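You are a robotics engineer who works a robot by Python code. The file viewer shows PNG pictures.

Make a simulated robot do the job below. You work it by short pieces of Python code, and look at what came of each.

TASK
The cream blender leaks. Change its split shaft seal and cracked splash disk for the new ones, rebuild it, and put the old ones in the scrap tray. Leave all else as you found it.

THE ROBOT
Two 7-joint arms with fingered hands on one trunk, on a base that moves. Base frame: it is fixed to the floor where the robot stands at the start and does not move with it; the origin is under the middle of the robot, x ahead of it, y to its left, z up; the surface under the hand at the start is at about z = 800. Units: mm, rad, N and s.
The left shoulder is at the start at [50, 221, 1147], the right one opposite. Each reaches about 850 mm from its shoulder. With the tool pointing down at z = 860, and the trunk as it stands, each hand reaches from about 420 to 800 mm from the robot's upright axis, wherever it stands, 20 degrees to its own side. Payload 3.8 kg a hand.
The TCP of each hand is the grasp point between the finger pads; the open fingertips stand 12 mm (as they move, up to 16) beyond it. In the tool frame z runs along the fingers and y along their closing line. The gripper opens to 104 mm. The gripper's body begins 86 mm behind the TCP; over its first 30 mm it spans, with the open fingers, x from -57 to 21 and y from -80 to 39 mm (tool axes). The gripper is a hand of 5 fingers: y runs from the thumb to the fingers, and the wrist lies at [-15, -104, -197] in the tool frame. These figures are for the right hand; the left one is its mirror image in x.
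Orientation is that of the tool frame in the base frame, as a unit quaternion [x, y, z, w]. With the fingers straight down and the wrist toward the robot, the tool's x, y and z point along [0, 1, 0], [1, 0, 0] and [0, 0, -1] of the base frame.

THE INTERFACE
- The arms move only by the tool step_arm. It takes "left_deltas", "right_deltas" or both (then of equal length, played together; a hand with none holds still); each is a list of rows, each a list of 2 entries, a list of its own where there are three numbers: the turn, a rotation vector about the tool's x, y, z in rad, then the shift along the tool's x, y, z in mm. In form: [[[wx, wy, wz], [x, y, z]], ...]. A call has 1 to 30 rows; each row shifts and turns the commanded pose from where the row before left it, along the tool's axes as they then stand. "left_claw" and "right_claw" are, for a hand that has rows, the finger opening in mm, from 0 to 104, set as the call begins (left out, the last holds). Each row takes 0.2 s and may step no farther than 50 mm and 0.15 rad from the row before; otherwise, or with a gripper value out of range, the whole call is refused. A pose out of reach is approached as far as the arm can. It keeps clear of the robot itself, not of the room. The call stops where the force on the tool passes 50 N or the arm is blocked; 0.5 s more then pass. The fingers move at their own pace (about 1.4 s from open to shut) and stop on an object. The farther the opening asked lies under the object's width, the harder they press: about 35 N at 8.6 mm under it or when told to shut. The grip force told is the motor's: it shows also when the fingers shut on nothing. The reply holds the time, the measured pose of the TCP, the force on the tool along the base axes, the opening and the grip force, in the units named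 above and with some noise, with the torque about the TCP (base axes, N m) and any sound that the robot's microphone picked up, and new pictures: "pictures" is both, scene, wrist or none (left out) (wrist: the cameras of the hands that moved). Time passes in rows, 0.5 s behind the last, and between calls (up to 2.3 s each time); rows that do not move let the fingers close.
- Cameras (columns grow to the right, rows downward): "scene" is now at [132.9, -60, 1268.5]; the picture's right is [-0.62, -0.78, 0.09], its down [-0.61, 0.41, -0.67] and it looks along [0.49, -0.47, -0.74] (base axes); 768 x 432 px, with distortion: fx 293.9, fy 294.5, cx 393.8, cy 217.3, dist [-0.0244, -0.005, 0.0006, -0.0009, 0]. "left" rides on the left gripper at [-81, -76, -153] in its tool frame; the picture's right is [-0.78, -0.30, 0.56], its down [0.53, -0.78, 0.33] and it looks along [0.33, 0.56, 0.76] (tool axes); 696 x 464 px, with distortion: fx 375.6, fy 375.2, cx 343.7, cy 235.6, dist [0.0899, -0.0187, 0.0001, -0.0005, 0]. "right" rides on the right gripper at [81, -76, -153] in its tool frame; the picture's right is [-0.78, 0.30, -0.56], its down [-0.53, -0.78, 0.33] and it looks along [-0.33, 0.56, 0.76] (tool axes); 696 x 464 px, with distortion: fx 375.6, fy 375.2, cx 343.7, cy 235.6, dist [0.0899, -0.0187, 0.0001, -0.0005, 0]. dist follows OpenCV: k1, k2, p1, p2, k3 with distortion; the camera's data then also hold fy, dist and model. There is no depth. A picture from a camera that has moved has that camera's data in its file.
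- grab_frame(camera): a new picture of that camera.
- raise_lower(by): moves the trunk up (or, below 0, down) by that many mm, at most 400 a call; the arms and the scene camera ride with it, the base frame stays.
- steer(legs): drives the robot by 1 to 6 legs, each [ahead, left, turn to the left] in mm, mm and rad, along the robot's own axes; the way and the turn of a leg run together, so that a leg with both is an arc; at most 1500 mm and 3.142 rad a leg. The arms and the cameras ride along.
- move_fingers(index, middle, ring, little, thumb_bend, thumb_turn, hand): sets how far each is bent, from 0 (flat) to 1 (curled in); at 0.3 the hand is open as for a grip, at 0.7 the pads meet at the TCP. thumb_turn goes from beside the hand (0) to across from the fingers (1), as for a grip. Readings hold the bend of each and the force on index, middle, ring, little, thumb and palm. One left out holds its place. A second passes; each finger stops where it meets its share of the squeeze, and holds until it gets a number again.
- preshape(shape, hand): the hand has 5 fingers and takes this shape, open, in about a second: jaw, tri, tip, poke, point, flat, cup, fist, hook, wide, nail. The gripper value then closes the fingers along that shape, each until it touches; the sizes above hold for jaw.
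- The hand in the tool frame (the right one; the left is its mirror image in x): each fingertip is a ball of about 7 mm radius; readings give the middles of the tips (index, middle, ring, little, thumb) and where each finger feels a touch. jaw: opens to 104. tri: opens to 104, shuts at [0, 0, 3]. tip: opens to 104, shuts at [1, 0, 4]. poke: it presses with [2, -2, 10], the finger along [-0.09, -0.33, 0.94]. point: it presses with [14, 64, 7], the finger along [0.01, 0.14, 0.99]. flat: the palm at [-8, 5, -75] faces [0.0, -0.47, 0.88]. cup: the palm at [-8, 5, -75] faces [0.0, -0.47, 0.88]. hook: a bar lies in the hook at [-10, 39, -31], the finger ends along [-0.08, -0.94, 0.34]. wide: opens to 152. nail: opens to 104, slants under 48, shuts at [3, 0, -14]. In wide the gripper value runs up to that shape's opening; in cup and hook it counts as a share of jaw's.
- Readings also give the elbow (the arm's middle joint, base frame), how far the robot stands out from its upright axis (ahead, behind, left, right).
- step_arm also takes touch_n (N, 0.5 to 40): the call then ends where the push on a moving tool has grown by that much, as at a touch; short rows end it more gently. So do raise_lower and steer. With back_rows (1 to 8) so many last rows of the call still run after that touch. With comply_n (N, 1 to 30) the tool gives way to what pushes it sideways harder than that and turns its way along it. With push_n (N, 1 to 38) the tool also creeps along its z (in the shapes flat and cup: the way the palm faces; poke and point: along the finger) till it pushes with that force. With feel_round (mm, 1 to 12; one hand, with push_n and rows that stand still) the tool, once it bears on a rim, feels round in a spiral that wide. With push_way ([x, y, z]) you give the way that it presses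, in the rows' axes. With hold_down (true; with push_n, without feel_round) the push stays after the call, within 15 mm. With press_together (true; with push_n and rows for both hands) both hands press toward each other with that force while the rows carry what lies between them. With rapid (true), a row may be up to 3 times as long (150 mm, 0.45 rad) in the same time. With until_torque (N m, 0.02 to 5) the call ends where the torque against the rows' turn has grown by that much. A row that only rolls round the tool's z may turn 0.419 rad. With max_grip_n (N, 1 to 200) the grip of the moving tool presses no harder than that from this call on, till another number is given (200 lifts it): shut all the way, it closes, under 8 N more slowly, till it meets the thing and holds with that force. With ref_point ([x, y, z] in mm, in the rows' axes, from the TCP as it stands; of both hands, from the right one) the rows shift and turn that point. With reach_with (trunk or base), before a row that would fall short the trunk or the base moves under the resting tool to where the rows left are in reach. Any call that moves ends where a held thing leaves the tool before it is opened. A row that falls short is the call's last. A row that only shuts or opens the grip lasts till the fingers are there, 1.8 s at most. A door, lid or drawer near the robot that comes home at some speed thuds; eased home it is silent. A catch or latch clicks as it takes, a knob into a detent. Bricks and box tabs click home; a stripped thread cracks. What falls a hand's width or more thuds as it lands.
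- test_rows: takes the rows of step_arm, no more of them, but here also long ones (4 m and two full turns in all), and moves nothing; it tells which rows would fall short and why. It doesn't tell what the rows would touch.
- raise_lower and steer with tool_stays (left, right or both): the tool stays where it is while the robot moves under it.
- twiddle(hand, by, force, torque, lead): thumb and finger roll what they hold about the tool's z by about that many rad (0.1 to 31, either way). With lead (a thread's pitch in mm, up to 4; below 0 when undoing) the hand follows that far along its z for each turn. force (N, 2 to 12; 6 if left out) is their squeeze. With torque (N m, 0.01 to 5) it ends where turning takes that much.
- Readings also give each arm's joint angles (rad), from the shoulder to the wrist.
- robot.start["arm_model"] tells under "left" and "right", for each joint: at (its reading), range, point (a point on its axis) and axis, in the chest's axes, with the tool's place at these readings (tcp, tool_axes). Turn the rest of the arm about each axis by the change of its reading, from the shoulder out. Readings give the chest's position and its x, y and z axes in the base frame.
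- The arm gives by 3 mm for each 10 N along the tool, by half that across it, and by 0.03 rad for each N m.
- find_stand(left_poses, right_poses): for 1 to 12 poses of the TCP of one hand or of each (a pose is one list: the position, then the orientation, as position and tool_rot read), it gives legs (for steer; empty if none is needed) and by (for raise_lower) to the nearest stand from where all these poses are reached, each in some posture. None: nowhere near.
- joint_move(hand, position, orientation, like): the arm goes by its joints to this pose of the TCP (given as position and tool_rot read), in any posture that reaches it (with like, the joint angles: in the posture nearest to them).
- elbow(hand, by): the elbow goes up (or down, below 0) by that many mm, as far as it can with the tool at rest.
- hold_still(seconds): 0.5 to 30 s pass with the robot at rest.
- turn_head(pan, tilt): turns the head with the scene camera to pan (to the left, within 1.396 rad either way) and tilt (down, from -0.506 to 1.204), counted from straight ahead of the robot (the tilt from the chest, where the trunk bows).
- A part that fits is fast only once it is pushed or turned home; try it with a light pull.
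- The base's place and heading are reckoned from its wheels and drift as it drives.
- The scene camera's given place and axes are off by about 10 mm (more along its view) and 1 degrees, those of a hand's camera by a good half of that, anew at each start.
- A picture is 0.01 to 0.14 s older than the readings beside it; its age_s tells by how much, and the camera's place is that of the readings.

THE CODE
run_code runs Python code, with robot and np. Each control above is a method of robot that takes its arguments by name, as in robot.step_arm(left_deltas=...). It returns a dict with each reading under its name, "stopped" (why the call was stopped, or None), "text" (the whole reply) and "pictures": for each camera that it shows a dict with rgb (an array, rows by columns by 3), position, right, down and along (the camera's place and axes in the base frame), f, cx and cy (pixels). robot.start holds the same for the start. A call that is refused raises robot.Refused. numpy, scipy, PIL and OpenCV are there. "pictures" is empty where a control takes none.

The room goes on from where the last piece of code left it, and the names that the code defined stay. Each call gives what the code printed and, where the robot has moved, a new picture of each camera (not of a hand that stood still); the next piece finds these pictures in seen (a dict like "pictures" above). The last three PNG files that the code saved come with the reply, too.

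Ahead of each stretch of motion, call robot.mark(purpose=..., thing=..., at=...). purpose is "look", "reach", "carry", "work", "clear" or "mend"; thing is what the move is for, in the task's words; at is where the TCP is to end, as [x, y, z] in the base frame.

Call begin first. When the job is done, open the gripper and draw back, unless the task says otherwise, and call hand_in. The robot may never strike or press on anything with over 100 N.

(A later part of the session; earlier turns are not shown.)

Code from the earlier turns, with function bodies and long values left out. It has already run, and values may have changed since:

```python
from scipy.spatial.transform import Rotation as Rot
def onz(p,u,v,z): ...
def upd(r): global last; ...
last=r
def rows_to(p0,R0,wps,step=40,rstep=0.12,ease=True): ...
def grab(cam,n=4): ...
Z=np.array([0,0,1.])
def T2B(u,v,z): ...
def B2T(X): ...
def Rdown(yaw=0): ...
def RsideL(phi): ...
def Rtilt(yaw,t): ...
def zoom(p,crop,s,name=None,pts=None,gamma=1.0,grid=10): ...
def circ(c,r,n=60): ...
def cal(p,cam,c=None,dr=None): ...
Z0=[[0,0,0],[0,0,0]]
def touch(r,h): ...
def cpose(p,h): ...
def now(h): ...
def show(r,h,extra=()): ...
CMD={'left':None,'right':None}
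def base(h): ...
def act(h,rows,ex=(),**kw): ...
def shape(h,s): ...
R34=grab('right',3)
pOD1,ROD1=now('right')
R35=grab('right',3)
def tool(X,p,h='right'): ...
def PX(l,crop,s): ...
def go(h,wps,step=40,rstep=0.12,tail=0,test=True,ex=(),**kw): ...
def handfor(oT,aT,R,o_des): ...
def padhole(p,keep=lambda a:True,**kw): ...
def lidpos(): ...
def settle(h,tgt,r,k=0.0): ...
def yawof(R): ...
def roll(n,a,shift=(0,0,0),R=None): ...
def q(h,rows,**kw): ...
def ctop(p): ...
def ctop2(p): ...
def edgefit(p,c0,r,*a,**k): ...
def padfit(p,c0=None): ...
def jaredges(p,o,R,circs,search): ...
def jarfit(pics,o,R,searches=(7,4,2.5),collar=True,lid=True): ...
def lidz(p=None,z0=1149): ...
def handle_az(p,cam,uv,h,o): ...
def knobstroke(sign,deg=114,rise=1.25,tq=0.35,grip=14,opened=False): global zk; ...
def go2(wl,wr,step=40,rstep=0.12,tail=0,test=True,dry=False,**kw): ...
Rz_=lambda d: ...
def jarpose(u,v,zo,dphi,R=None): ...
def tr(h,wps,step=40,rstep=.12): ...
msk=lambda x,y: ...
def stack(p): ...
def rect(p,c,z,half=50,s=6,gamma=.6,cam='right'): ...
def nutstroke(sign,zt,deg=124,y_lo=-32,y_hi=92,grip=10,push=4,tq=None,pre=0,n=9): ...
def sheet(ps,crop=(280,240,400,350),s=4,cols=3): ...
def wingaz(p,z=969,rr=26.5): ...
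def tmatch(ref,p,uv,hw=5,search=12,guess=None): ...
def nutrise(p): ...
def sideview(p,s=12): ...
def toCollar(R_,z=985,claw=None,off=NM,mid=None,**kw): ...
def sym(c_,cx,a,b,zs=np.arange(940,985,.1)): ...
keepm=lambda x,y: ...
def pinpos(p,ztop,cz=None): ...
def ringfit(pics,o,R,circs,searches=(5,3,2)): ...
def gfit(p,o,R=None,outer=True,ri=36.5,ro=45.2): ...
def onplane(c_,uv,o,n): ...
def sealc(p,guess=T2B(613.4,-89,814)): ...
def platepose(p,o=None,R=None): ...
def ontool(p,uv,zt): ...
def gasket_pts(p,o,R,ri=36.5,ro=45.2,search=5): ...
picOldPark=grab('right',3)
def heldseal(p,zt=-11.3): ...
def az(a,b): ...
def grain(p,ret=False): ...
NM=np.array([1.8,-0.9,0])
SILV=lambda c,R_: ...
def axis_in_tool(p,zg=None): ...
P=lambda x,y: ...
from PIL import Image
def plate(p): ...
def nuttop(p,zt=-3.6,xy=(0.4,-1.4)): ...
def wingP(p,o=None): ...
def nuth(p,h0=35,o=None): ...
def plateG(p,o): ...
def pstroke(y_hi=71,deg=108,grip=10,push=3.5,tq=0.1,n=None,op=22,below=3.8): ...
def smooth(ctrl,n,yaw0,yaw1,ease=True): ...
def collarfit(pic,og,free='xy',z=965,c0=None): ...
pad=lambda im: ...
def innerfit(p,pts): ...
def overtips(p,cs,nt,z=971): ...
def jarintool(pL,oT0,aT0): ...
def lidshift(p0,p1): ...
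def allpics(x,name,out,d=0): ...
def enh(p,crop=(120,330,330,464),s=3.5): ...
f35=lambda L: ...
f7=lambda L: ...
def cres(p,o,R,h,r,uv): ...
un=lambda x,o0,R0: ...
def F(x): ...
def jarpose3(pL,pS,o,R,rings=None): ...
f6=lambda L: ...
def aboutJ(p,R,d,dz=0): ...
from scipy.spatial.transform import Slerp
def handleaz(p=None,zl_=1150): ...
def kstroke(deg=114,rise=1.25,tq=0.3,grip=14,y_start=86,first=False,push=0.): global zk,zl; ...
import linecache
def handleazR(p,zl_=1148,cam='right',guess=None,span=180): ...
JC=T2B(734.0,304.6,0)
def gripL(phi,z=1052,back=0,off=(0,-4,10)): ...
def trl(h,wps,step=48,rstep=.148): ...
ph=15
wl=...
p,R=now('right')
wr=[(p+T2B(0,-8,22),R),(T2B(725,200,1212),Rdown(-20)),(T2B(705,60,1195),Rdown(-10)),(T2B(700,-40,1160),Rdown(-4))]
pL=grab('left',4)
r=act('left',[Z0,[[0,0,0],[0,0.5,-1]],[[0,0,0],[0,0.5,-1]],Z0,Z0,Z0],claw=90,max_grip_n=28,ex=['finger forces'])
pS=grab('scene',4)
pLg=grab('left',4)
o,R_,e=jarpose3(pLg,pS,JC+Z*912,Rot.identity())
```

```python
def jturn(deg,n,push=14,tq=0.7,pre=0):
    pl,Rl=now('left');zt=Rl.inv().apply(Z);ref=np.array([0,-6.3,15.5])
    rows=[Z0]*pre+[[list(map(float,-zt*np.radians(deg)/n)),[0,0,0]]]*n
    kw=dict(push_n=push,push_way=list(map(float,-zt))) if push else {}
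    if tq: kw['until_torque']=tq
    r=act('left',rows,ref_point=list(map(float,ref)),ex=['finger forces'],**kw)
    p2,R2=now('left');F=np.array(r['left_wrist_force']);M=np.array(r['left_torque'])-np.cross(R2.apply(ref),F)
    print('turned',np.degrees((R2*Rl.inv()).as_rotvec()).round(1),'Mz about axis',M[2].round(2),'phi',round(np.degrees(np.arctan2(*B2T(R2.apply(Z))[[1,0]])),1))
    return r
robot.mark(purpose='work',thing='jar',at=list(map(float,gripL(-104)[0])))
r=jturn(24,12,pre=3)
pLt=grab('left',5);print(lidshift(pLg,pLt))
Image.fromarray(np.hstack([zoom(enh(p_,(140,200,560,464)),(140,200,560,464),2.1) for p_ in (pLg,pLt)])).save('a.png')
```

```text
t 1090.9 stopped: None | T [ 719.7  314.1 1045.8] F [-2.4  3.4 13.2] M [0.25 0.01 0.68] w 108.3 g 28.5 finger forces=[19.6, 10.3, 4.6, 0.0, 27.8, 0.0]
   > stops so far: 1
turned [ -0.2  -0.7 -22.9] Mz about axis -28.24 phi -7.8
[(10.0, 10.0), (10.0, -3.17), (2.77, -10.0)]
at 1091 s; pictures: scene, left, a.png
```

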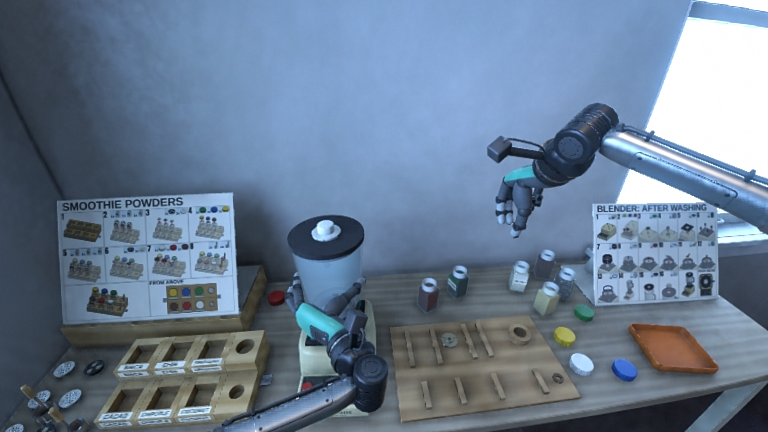

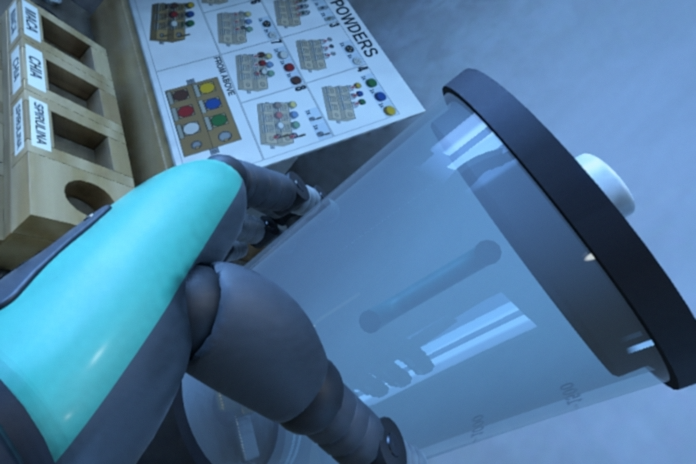

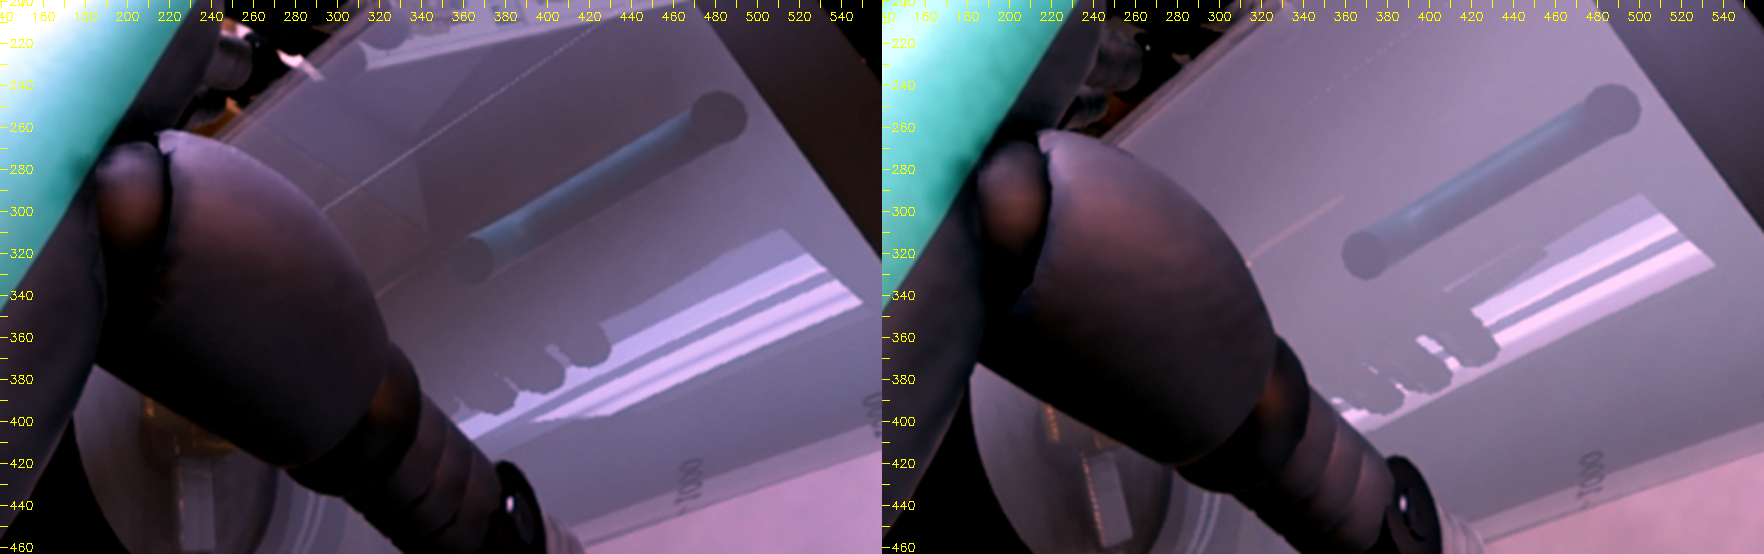

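```python
def jturn(deg,n,push=14,tq=0.7,pre=0,**k2):
    pl,Rl=now('left');zt=Rl.inv().apply(Z);ref=np.array([0,-6.3,15.5])
    rows=[Z0]*pre+[[list(map(float,-zt*np.radians(deg)/n)),[0,0,0]]]*n
    kw=dict(push_n=push,push_way=list(map(float,-zt))) if push else {}
    if tq: kw['until_torque']=tq
    r=act('left',rows,ref_point=list(map(float,ref)),ex=['finger forces'],**kw,**k2)
    p2,R2=now('left');F=np.array(r['left_wrist_force']);M=np.array(r['left_torque'])-np.cross(R2.apply(ref),F)/1000
    print('turned',np.degrees((R2*Rl.inv()).as_rotvec()).round(1),'Mz about axis',M[2].round(2),'phi',round(np.degrees(np.arctan2(*B2T(R2.apply(Z))[[1,0]])),1))
    return r
r=jturn(16,10,push=23,tq=0.42,pre=2)
pLu=grab('left',6)
Image.fromarray(np.hstack([zoom(enh(p_,(170,370,310,464)),(170,370,310,464),4.3) for p_ in (pLg,pLt,pLu)])).save('a.png')
Image.fromarray(np.hstack([zoom(enh(p_,(330,200,560,464)),(330,200,560,464),2.5) for p_ in (pLg,pLt,pLu)])).save('b.png')
```

```text
t 1094.8 stopped: None | T [ 717.3  315.4 1040.3] F [-10.6   1.1  22.9] M [ 0.81 -0.35  0.93] w 106.5 g 28.2 finger forces=[20.6, 11.2, 3.2, 0.0, 34.5, 0.0]
   > stops so far: 1
turned [  0.5  -1.3 -15.7] Mz about axis 1.04 phi -23.5
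at 1095 s; pictures: scene, left, a.png, b.png
```

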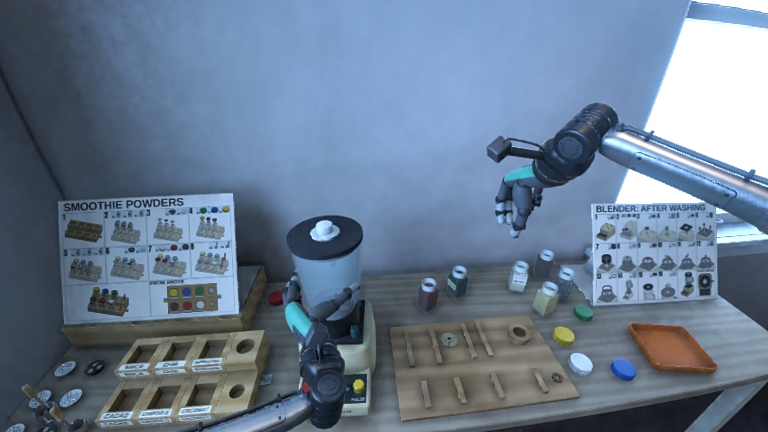

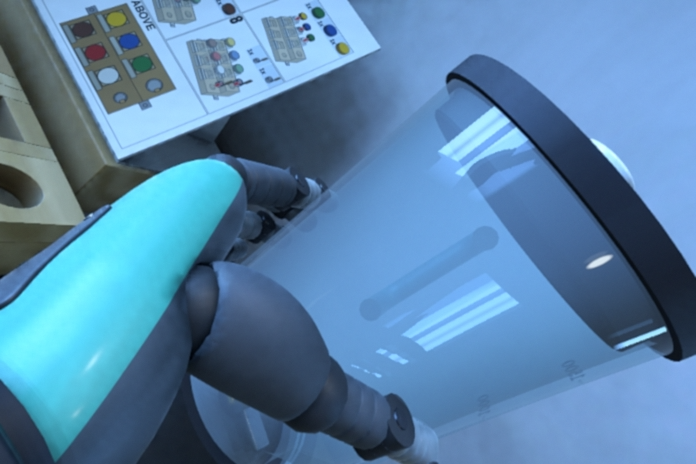

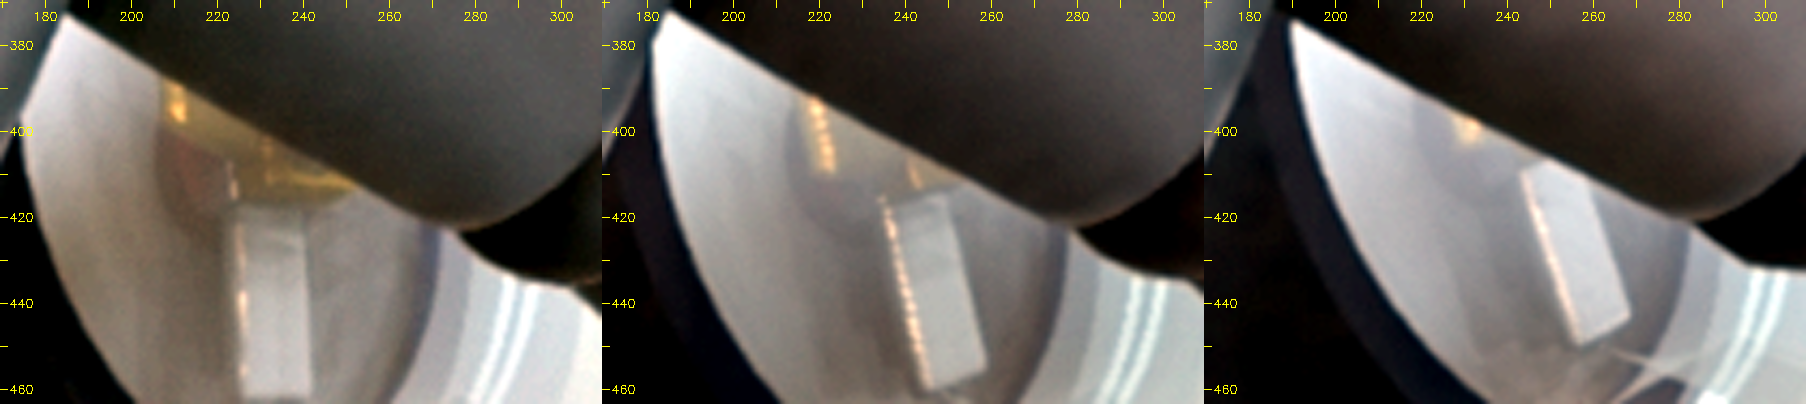

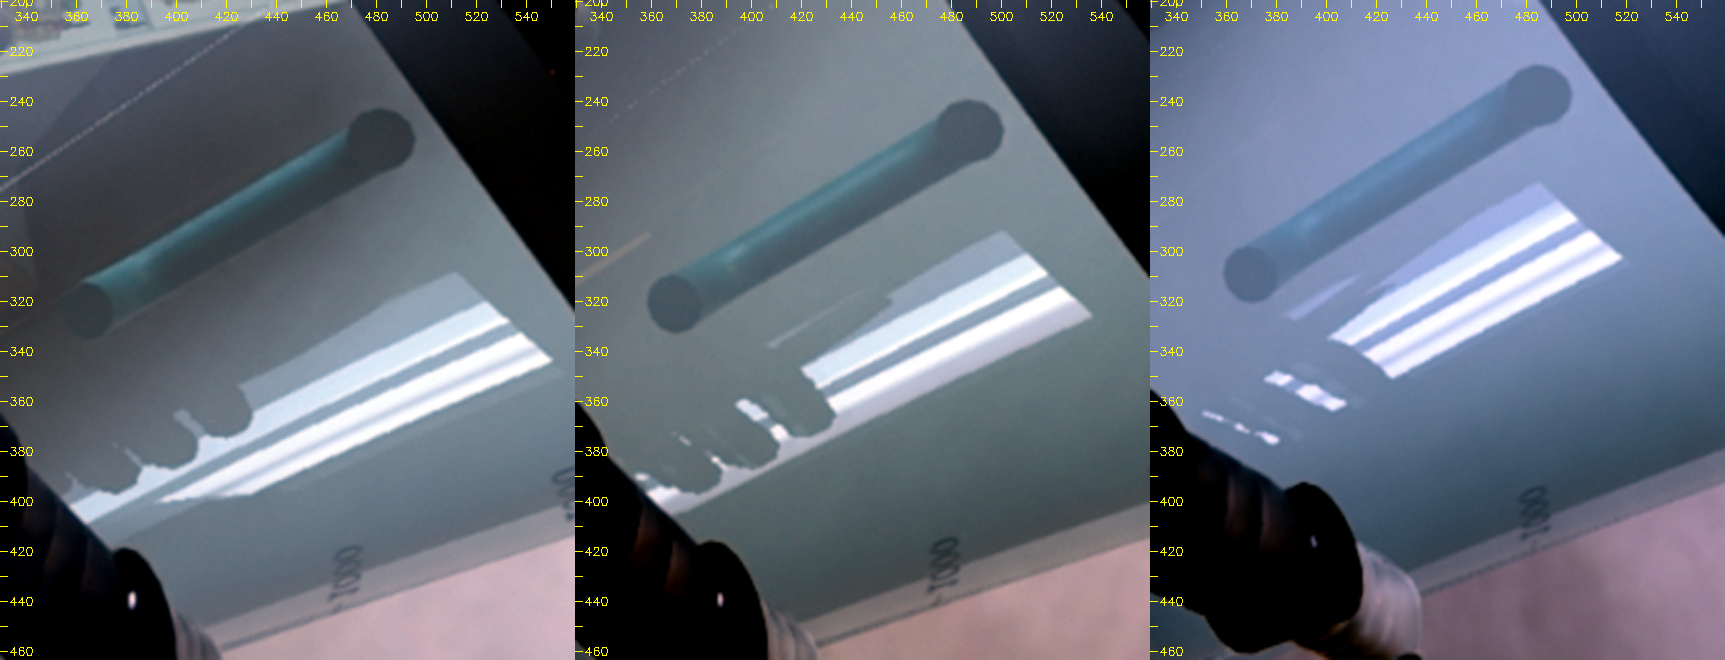

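```python
r=act('left',[Z0]*6,comply_n=2,ex=['finger forces'])
pS=grab('scene',4);pLv=grab('left',5)
o,R_,e=jarpose3(pLv,pS,JC+Z*912,Rot.identity());Rh=cpose(pLv,'left')[1]
print(B2T(o).round(1),B2T(R_.apply(Z)).round(3),e,tool(o+R_.apply(Z)*135,pLv,'left').round(1),touch(r,'left'),B2T(Rh.apply(np.eye(3))).round(3))
```

```text
t 1096.3 stopped: None | T [ 718.1  315.4 1043.7] F [-0.8 -0.6  4.3] M [ 0.03 -0.03  0.01] w 106.4 g 28.3 finger forces=[21.5, 10.1, 2.7, 0.0, 34.5, 0.0]
   > stops so far: 1
[735.6 306.1 912.5] [-0.02 -0.01  1.  ] 0.4840278401907129 [-3.7 -3.2 17.8] ['left_touch: [[-8.0, 56.1, -3.2], [10.3, 57.0, 3.9], [26.7, 53.6, 1.5], -, [-9.3, -61.1, -1.7]]'] [[ 0.04  0.05 -1.  ]
 [ 0.38  0.92  0.06]
 [ 0.92 -0.39  0.01]]
at 1096 s; pictures: scene, right
```

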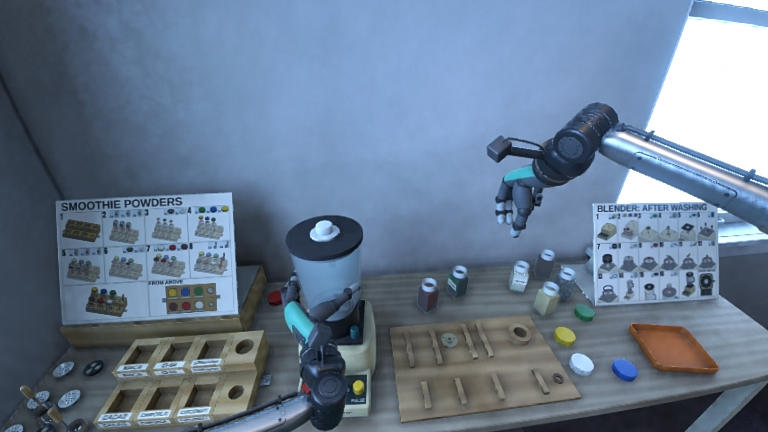

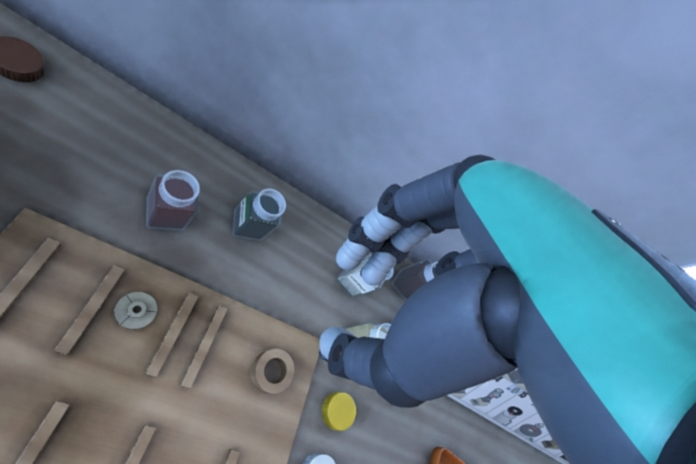

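```python
CMD['left']=None;pl0,Rl0=now('left')
JC=T2B(734.2,305.0,0)
W=[aboutJ(pl0,Rl0,-2,1.5)]+[aboutJ(pl0,Rl0,-85*k/16,2.0) for k in range(1,17)]
tr('left',W)
r=go('left',W,until_torque=0.95,tail=1,ex=['finger forces'])
pS=grab('scene',4);pLw=grab('left',5)
o,R_,e=jarpose3(pLw,pS,JC+Z*912,Rot.identity());Rh=cpose(pLw,'left')[1]
print(B2T(o).round(1),B2T(R_.apply(Z)).round(3),e,tool(o+R_.apply(Z)*135,pLw,'left').round(1),handleazR(pS,cam='scene',guess=280,span=50))
```

```text
17 every row is in reach
t 1100.4 stopped: None | T [ 742.7  324.  1043.5] F [-0.9  2.7  2.4] M [-0.04 -0.27  0.31] w 100.2 g 27.7 finger forces=[21.4, 11.1, 4.1, 0.1, 36.2, 0.0]
   > stops so far: 1
[735.9 306.6 911.7] [-0.   -0.01  1.  ] 0.5500373828802555 [-2.9 -1.  19.8] (274.0, 33)
at 1100 s; pictures: scene, left
```

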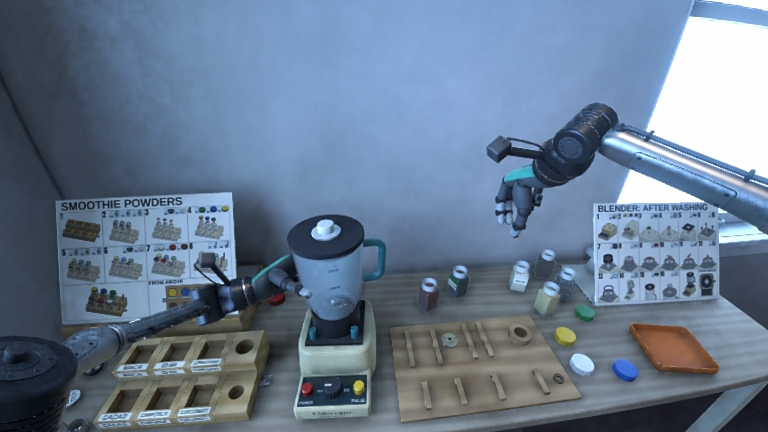

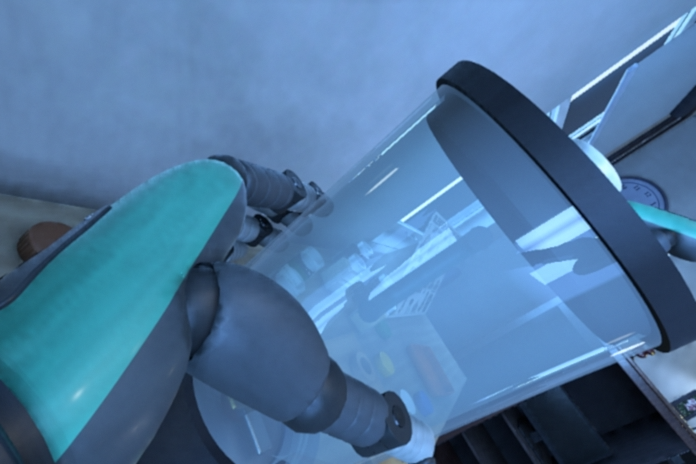

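```python
cs=cal(pS,'scene')
print('tray corners',[B2T(onz(cs,u,v,818)).round() for u,v in ((629,324),(686,327),(720,371),(658,371))])
P_=lambda p,R:list(map(float,p))+list(map(float,R.as_quat()))
for name,poses in dict(disk=[P_(T2B(729,29,806),Rdown(-4))],seal=[P_(T2B(598.6,-185.5,801),Rdown(0))],
    tray0=[P_(T2B(625,-510,805),Rdown(-40))],tray1=[P_(T2B(625,-510,805),Rtilt(-40,20))],tray2=[P_(T2B(625,-510,805),Rdown(-55))],tray3=[P_(T2B(625,-510,805),Rtilt(-55,12))]).items():
    f=robot.find_stand(right_poses=poses);print(name,f.get('legs'),f.get('by'))
print(last['text'].split('trunk travel')[1][:260])
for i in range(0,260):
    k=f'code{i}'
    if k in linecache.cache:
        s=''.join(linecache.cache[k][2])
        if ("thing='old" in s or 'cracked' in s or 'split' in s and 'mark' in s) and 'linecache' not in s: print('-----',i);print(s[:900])
```

```text
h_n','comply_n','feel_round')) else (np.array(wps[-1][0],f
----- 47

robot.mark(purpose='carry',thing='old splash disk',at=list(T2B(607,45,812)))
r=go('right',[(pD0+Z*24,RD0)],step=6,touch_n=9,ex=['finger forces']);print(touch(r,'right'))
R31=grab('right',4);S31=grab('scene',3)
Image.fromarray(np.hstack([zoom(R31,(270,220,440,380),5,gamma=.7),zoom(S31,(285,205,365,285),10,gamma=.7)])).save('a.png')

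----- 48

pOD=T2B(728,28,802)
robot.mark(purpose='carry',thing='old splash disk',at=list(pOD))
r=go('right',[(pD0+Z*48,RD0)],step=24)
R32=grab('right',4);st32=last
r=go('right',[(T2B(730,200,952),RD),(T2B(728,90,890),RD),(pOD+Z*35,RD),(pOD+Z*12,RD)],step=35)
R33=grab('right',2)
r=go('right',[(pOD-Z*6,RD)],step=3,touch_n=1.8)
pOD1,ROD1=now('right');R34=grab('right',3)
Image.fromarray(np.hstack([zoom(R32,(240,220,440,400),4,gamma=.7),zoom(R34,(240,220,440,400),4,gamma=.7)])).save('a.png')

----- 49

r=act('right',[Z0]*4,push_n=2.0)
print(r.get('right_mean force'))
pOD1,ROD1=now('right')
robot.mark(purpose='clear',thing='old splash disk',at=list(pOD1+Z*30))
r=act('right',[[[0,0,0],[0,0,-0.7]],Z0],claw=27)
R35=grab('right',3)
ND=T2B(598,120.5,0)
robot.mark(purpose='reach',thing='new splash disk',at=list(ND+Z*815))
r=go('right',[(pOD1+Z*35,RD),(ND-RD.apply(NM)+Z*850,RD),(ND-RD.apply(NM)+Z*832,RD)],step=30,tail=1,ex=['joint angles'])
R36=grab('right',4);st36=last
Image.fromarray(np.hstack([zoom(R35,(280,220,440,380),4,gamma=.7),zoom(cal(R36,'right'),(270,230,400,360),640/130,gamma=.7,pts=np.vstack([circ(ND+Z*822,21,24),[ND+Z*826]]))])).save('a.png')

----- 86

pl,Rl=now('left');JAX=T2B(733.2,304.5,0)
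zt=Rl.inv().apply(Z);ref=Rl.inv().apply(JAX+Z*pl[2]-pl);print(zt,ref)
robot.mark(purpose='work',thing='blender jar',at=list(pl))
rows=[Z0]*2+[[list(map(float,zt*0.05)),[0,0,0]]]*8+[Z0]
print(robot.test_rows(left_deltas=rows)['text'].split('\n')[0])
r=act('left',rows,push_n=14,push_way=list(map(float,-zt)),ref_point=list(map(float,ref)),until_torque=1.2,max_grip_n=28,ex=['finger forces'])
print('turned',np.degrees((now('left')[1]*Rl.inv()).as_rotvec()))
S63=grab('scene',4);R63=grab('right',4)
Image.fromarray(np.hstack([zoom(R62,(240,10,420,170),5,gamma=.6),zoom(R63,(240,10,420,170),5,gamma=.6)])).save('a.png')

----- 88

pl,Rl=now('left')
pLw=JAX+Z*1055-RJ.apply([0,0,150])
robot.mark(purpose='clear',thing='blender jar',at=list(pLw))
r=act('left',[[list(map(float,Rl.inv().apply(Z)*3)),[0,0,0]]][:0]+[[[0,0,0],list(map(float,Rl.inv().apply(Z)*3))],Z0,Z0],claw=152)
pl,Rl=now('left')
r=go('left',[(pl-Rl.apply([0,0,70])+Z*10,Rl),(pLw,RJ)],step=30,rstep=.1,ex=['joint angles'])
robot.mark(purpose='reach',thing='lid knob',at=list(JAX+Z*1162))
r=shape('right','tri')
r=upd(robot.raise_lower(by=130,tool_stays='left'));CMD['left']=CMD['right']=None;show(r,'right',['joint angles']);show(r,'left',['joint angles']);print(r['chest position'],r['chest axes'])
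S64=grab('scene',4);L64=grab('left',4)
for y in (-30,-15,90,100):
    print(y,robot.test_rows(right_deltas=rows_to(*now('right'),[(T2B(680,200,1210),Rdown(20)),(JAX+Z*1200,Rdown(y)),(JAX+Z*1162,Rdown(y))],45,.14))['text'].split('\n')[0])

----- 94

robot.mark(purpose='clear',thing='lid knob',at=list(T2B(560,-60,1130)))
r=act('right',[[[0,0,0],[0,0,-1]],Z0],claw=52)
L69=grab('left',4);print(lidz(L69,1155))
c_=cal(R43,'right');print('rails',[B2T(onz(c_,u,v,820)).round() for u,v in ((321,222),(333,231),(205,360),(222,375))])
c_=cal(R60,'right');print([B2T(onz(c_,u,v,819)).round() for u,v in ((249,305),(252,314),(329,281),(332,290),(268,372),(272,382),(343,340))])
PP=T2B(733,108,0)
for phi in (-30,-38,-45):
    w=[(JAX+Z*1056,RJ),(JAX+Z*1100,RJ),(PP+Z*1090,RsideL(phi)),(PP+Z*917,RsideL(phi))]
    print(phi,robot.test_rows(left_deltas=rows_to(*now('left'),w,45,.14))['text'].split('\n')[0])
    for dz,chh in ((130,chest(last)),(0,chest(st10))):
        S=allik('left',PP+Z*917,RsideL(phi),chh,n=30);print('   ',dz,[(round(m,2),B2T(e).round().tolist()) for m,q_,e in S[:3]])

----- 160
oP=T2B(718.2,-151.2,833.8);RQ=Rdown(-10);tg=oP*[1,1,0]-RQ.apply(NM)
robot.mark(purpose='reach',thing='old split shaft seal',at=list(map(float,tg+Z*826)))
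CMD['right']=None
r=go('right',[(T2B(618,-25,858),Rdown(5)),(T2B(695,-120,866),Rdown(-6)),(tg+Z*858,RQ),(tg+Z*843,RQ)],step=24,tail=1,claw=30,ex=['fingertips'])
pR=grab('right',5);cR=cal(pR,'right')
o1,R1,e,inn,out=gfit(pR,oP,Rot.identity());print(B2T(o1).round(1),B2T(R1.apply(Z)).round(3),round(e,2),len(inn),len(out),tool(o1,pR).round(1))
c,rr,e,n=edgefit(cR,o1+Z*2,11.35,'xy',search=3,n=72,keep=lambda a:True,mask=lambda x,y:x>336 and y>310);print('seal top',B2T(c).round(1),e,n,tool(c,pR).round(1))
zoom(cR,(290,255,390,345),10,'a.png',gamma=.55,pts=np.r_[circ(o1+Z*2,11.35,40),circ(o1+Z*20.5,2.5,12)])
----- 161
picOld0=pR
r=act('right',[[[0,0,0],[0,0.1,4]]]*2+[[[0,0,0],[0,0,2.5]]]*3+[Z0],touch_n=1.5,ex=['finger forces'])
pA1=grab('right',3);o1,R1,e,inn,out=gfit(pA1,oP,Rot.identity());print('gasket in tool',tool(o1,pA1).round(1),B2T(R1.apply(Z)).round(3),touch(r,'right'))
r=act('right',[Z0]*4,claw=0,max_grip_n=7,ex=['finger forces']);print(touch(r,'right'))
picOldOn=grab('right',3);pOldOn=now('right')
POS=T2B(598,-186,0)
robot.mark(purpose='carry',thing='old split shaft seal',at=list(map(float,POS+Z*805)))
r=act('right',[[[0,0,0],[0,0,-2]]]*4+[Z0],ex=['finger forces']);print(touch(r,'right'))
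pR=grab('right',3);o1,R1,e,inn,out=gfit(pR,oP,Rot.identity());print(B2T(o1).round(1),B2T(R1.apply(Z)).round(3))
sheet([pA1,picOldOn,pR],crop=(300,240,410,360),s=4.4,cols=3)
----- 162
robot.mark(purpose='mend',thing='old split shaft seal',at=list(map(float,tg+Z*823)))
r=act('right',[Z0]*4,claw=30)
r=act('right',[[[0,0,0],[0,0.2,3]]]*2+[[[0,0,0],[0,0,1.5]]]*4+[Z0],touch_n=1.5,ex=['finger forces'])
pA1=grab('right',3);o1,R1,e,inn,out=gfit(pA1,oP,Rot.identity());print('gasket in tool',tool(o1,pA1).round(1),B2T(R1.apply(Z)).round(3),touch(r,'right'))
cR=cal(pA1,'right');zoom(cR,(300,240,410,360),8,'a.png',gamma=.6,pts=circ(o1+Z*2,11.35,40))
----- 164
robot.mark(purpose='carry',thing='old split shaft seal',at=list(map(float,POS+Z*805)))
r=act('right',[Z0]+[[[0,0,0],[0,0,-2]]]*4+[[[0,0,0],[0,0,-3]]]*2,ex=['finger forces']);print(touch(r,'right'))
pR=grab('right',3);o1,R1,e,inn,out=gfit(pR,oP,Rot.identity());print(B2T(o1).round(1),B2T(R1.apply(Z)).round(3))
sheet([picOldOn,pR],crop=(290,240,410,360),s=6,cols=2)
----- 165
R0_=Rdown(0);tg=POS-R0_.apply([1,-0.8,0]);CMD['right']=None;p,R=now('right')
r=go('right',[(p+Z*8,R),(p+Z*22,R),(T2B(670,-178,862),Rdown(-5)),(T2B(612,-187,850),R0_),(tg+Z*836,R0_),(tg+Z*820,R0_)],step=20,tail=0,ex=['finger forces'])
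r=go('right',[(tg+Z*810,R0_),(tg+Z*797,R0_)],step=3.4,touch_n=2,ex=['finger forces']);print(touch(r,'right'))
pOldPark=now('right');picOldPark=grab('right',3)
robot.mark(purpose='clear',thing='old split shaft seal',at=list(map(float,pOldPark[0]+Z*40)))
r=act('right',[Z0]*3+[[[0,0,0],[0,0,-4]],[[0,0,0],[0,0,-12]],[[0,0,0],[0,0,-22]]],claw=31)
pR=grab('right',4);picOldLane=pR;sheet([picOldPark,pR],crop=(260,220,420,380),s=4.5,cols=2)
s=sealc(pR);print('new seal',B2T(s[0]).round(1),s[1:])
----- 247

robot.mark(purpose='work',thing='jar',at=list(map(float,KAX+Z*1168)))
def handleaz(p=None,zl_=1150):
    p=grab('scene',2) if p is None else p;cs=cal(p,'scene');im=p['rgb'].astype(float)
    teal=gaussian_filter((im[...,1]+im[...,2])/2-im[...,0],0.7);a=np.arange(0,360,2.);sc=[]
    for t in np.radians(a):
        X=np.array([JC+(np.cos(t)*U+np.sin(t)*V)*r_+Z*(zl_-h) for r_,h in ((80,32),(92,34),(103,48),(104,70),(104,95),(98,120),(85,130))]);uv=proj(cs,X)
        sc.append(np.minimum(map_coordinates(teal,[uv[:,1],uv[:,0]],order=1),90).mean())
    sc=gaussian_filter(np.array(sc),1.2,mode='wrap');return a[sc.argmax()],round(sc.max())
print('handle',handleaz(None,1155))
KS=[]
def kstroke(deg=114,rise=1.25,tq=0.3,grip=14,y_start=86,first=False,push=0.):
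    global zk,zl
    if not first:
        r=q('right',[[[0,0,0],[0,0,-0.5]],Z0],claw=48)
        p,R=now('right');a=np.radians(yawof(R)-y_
at 1100 s; pictures: scene
```

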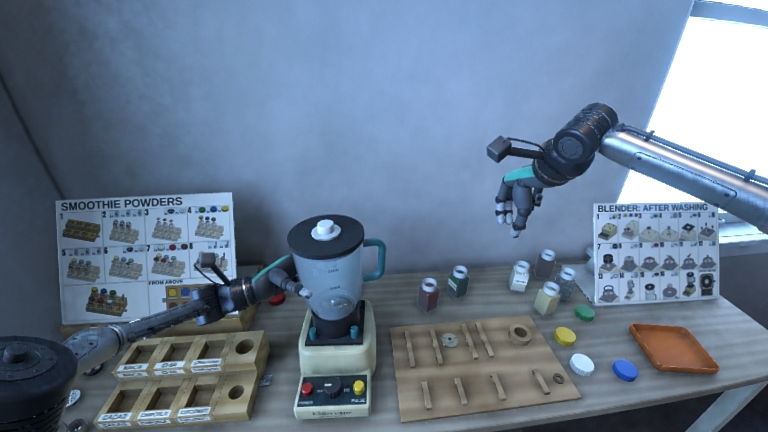

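```python
print('tray corners',[B2T(onz(cs,u,v,818)).round() for u,v in ((629,324),(686,327),(720,371),(658,371))])
for name,poses in dict(disk=[P_(T2B(729,29,806),Rdown(-4))],seal=[P_(T2B(598.6,-185.5,801),Rdown(0))],
    tray0=[P_(T2B(625,-510,805),Rdown(-40))],tray1=[P_(T2B(625,-510,805),Rtilt(-40,20))],tray2=[P_(T2B(625,-510,805),Rdown(-55))],tray3=[P_(T2B(625,-510,805),Rtilt(-55,12))]).items():
    f=robot.find_stand(right_poses=poses);print(name,f.get('legs'),f.get('by'))
print(last['text'].split('trunk travel')[1][:260])
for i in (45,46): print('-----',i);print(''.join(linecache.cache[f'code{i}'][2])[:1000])
print(B2T(pOD1))
sheet([R34,R35,picOldPark],crop=(280,230,420,370),s=4,cols=3)
```

```text
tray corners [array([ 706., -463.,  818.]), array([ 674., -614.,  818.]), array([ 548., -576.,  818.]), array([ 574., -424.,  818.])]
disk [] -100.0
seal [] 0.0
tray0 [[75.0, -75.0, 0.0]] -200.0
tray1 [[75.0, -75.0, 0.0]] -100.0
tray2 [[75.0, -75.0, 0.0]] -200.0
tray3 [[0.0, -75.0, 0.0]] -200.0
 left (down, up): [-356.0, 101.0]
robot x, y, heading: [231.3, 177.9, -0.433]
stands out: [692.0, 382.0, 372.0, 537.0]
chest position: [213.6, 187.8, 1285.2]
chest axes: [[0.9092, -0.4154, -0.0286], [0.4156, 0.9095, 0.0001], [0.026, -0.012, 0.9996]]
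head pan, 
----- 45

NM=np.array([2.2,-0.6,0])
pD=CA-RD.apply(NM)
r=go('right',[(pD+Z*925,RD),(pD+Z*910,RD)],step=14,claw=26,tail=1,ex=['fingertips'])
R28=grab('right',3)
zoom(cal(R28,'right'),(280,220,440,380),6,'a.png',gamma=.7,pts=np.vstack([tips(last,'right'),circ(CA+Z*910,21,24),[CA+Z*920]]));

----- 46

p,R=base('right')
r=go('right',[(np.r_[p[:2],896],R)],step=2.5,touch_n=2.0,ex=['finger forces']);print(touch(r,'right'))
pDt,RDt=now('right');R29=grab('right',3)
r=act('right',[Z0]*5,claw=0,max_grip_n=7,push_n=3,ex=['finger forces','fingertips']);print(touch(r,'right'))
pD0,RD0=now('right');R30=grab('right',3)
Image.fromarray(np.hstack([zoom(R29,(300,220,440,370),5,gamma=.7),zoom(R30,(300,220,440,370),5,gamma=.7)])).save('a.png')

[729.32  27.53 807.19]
at 1100 s; pictures: scene, a.png
```

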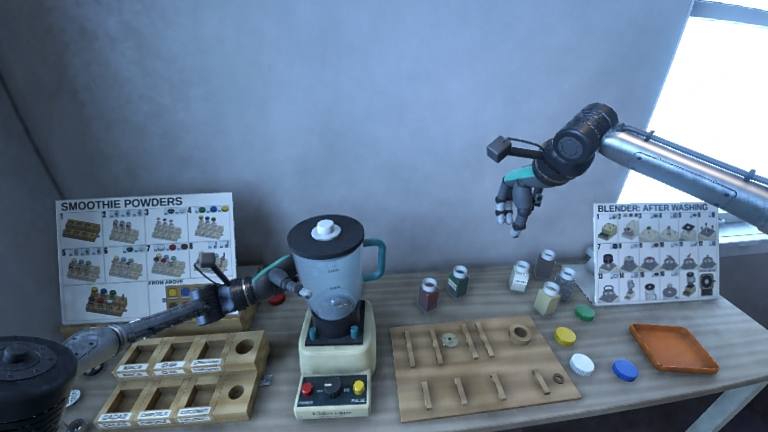

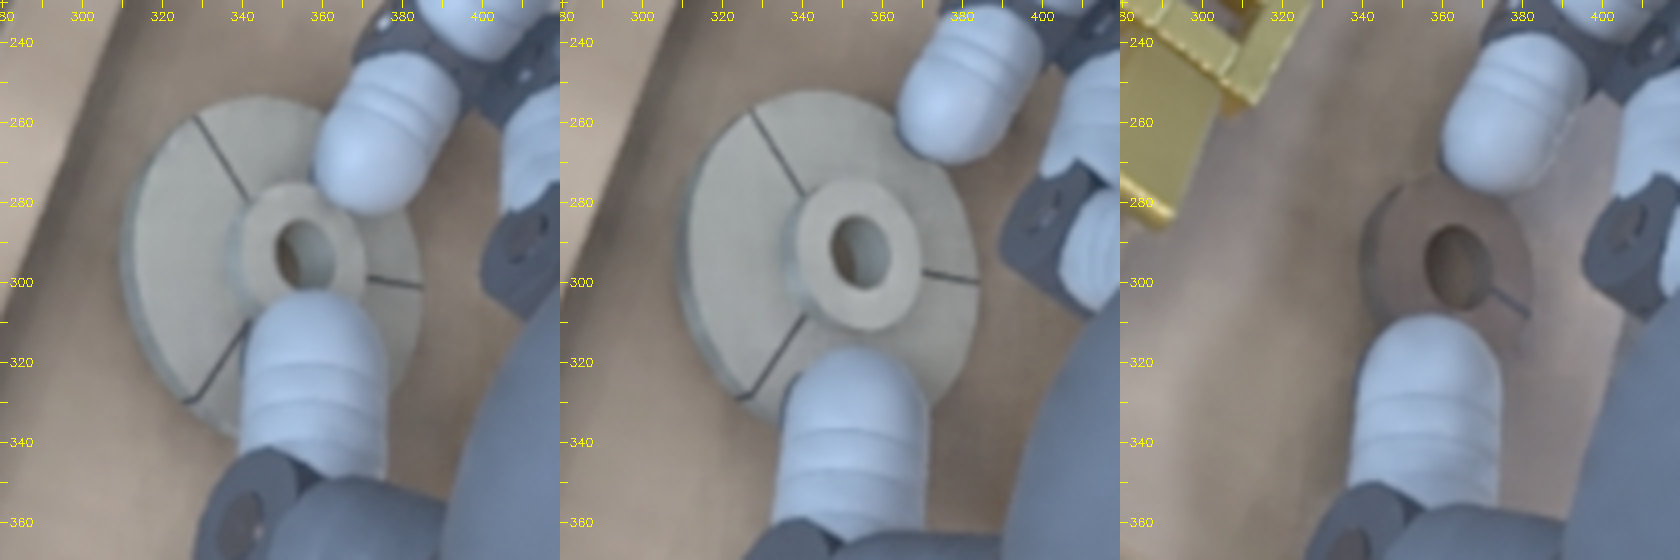

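```python
CMD['left']=None;CMD['right']=None
pl1,Rl1=now('left');zt_=Rl1.apply(Z)*[1,1,0]
sl=Slerp([0,1],Rot.concatenate([Rl1,RsideL(-62)]))
PARKL=T2B(580,560,1190)
wl=[(pl1+Z*.5,Rl1)]*3+[(pl1-zt_*8+Z,Rl1),(pl1-zt_*50+T2B(-10,0,4),sl(.15)),(T2B(700,440,1085),sl(.55)),(T2B(630,515,1150),sl(.9)),(PARKL,sl(1))]
RD=Rdown(-4);DK=T2B(728.5,28.5,0)
wr=[(DK-RD.apply(NM)+Z*1075,RD)]
go2(wl,wr,step=(30,12),rstep=.1,dry=True)
robot.mark(purpose='clear',thing='jar',at=list(map(float,PARKL)))
r=go2(wl,wr,step=(30,12),rstep=.1,tail=0,left_claw=152)
pS=grab('scene',5);pL=grab('left',5);picDone=(pS,pL)
o,R_,e=jarfit([(pL,'left'),(pS,'scene')],JC+Z*912,Rot.identity());print(B2T(o).round(1),B2T(R_.apply(Z)).round(3),e,handleazR(pS,cam='scene',guess=280,span=50))
zoom(pS,(270,200,410,432),4,'a.png',gamma=.7);
```

```text
rows 18 10
every row is in reach
left fingertips at the last pose, as now bent (base frame): [[823.0, 269.0, 1196.0], [822.0, 267.0, 1178.0], [820.0, 270.0, 1161.0], [816.0, 289.0, 1146.0], [697.0, 263.0, 1199.0]]
right fingertips at the last pose, as now bent (base frame): [[698.0, -282.0, 1071.0], [690.0, -297.0, 1071.0], [656.0, -298.0, 1131.0], [650.0, -309.0, 1137.0], [654.0, -269.0, 1072.0]]
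rows 18 10
t 1105.2 stopped: None | T [ 580.2  555.9 1187.5] F [-0.1  0.5  0.4] M [0.   0.04 0.02] w 152.0 g 0.1 
   > stops so far: 1
t 1105.2 stopped: None | T [ 727.7   25.2 1074.9] F [ 0.1 -0.3  0.2] M [-0.01  0.03  0.  ] w 29.3 g 0.0 
   > stops so far: 1
[736.2 307.5 912.7] [-0.01 -0.01  1.  ] 0.4920793058325277 (273.0, 34)
at 1105 s; pictures: scene, right, left, a.png
```

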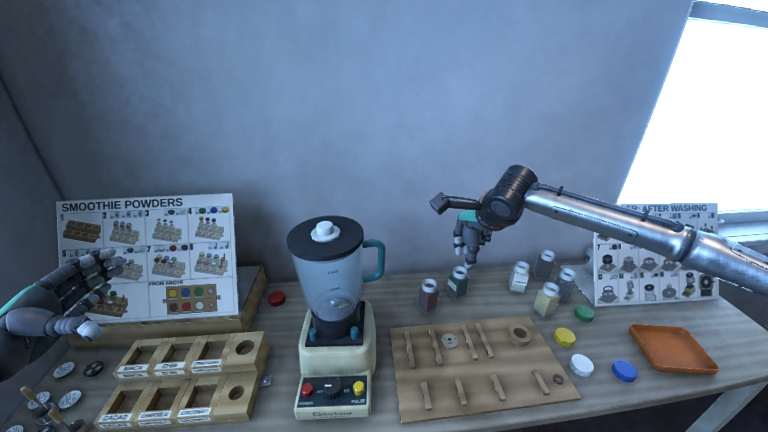

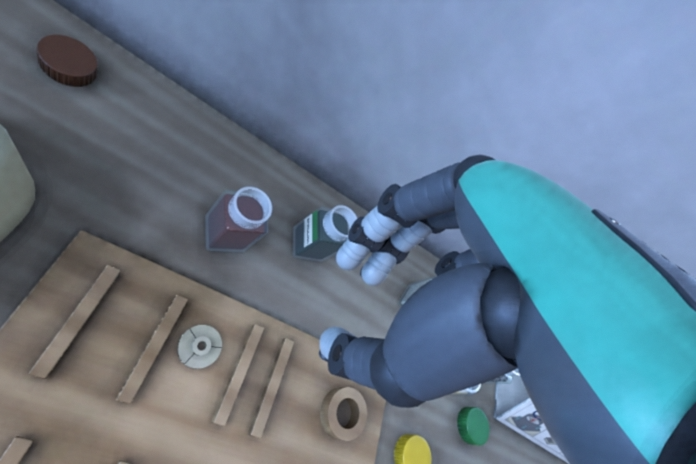

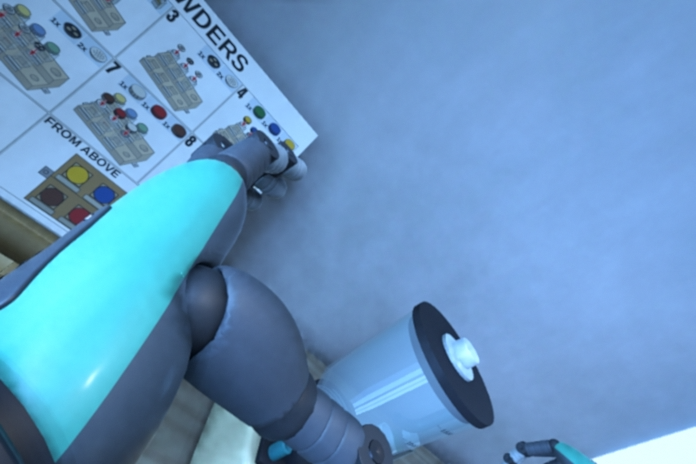

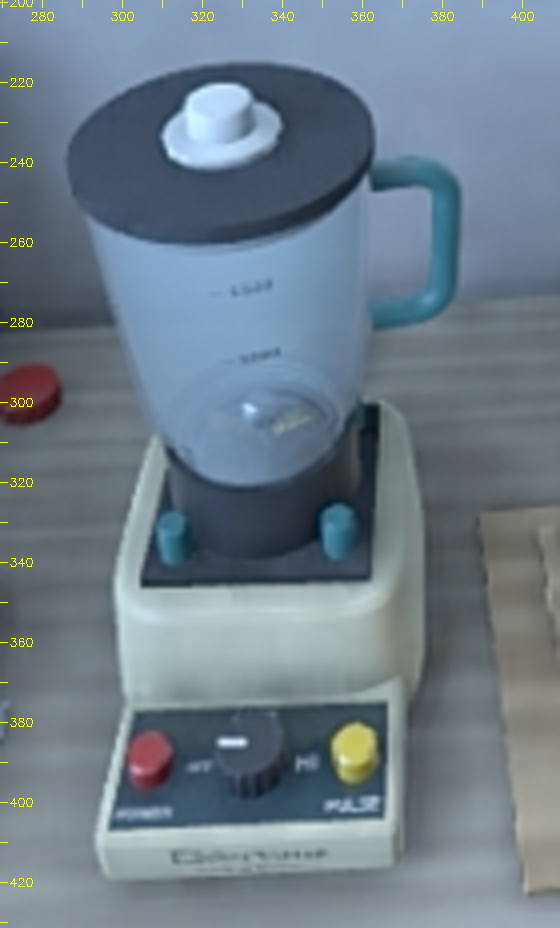

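```python
robot.mark(purpose='reach',thing='old cracked splash disk',at=list(map(float,DK+Z*807)))
shape('right','nail')
r=upd(robot.raise_lower(by=-175));CMD['left']=CMD['right']=None;show(r,'right');show(r,'left')
print(r['text'].split('trunk travel')[1][:260])
pR=grab('right',4);c_=cal(pR,'right')
c,rr,e,n=edgefit(c_,DK+Z*813,21,'xyr',search=8,n=90);print('disk',B2T(c).round(1),rr,e,n)
pS=grab('scene',4);cs=cal(pS,'scene')
zoom(c_,(180,230,400,420),4,'a.png',gamma=.7,pts=circ(c,rr));
```

```text
t 1106.1 stopped: None | T [ 727.5   25.  1074.9] F [ 0.4  0.2 -0.2] M [0.03 0.01 0.  ] w 97.3 g 0.0 fingertips=[[0.2, 58.5, 2.2], [-9.2, -3.8, -43.4], [-25.1, -7.5, -56.1], [-36.6, -8.4, -62.0], [0.8, -59.4, 1.6]]
   > stops so far: 1
t 1109.1 stopped: None | T [727.6  27.  901.7] F [-0.1 -0.7 -0.2] M [0. 0. 0.] w 91.9 g 0.0 
   > stops so far: 1
t 1109.1 stopped: None | T [ 581.4  558.6 1015. ] F [-0.9 -0.4 -0.1] M [-0.03  0.02  0.  ] w 152.0 g 0.1 
   > stops so far: 1
 left (down, up): [-181.0, 276.0]
robot x, y, heading: [231.2, 177.9, -0.433]
stands out: [658.0, 382.0, 555.0, 514.0]
chest position: [257.6, 165.9, 1105.7]
chest axes: [[0.8916, -0.4078, -0.1971], [0.4159, 0.9094, -0.0001], [0.1793, -0.0818, 0.9804]]
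head pa
disk [728.1  31.8 813. ] 20.87828546363227 0.17038508929427876 87
at 1110 s; pictures: scene, right, left, a.png
```

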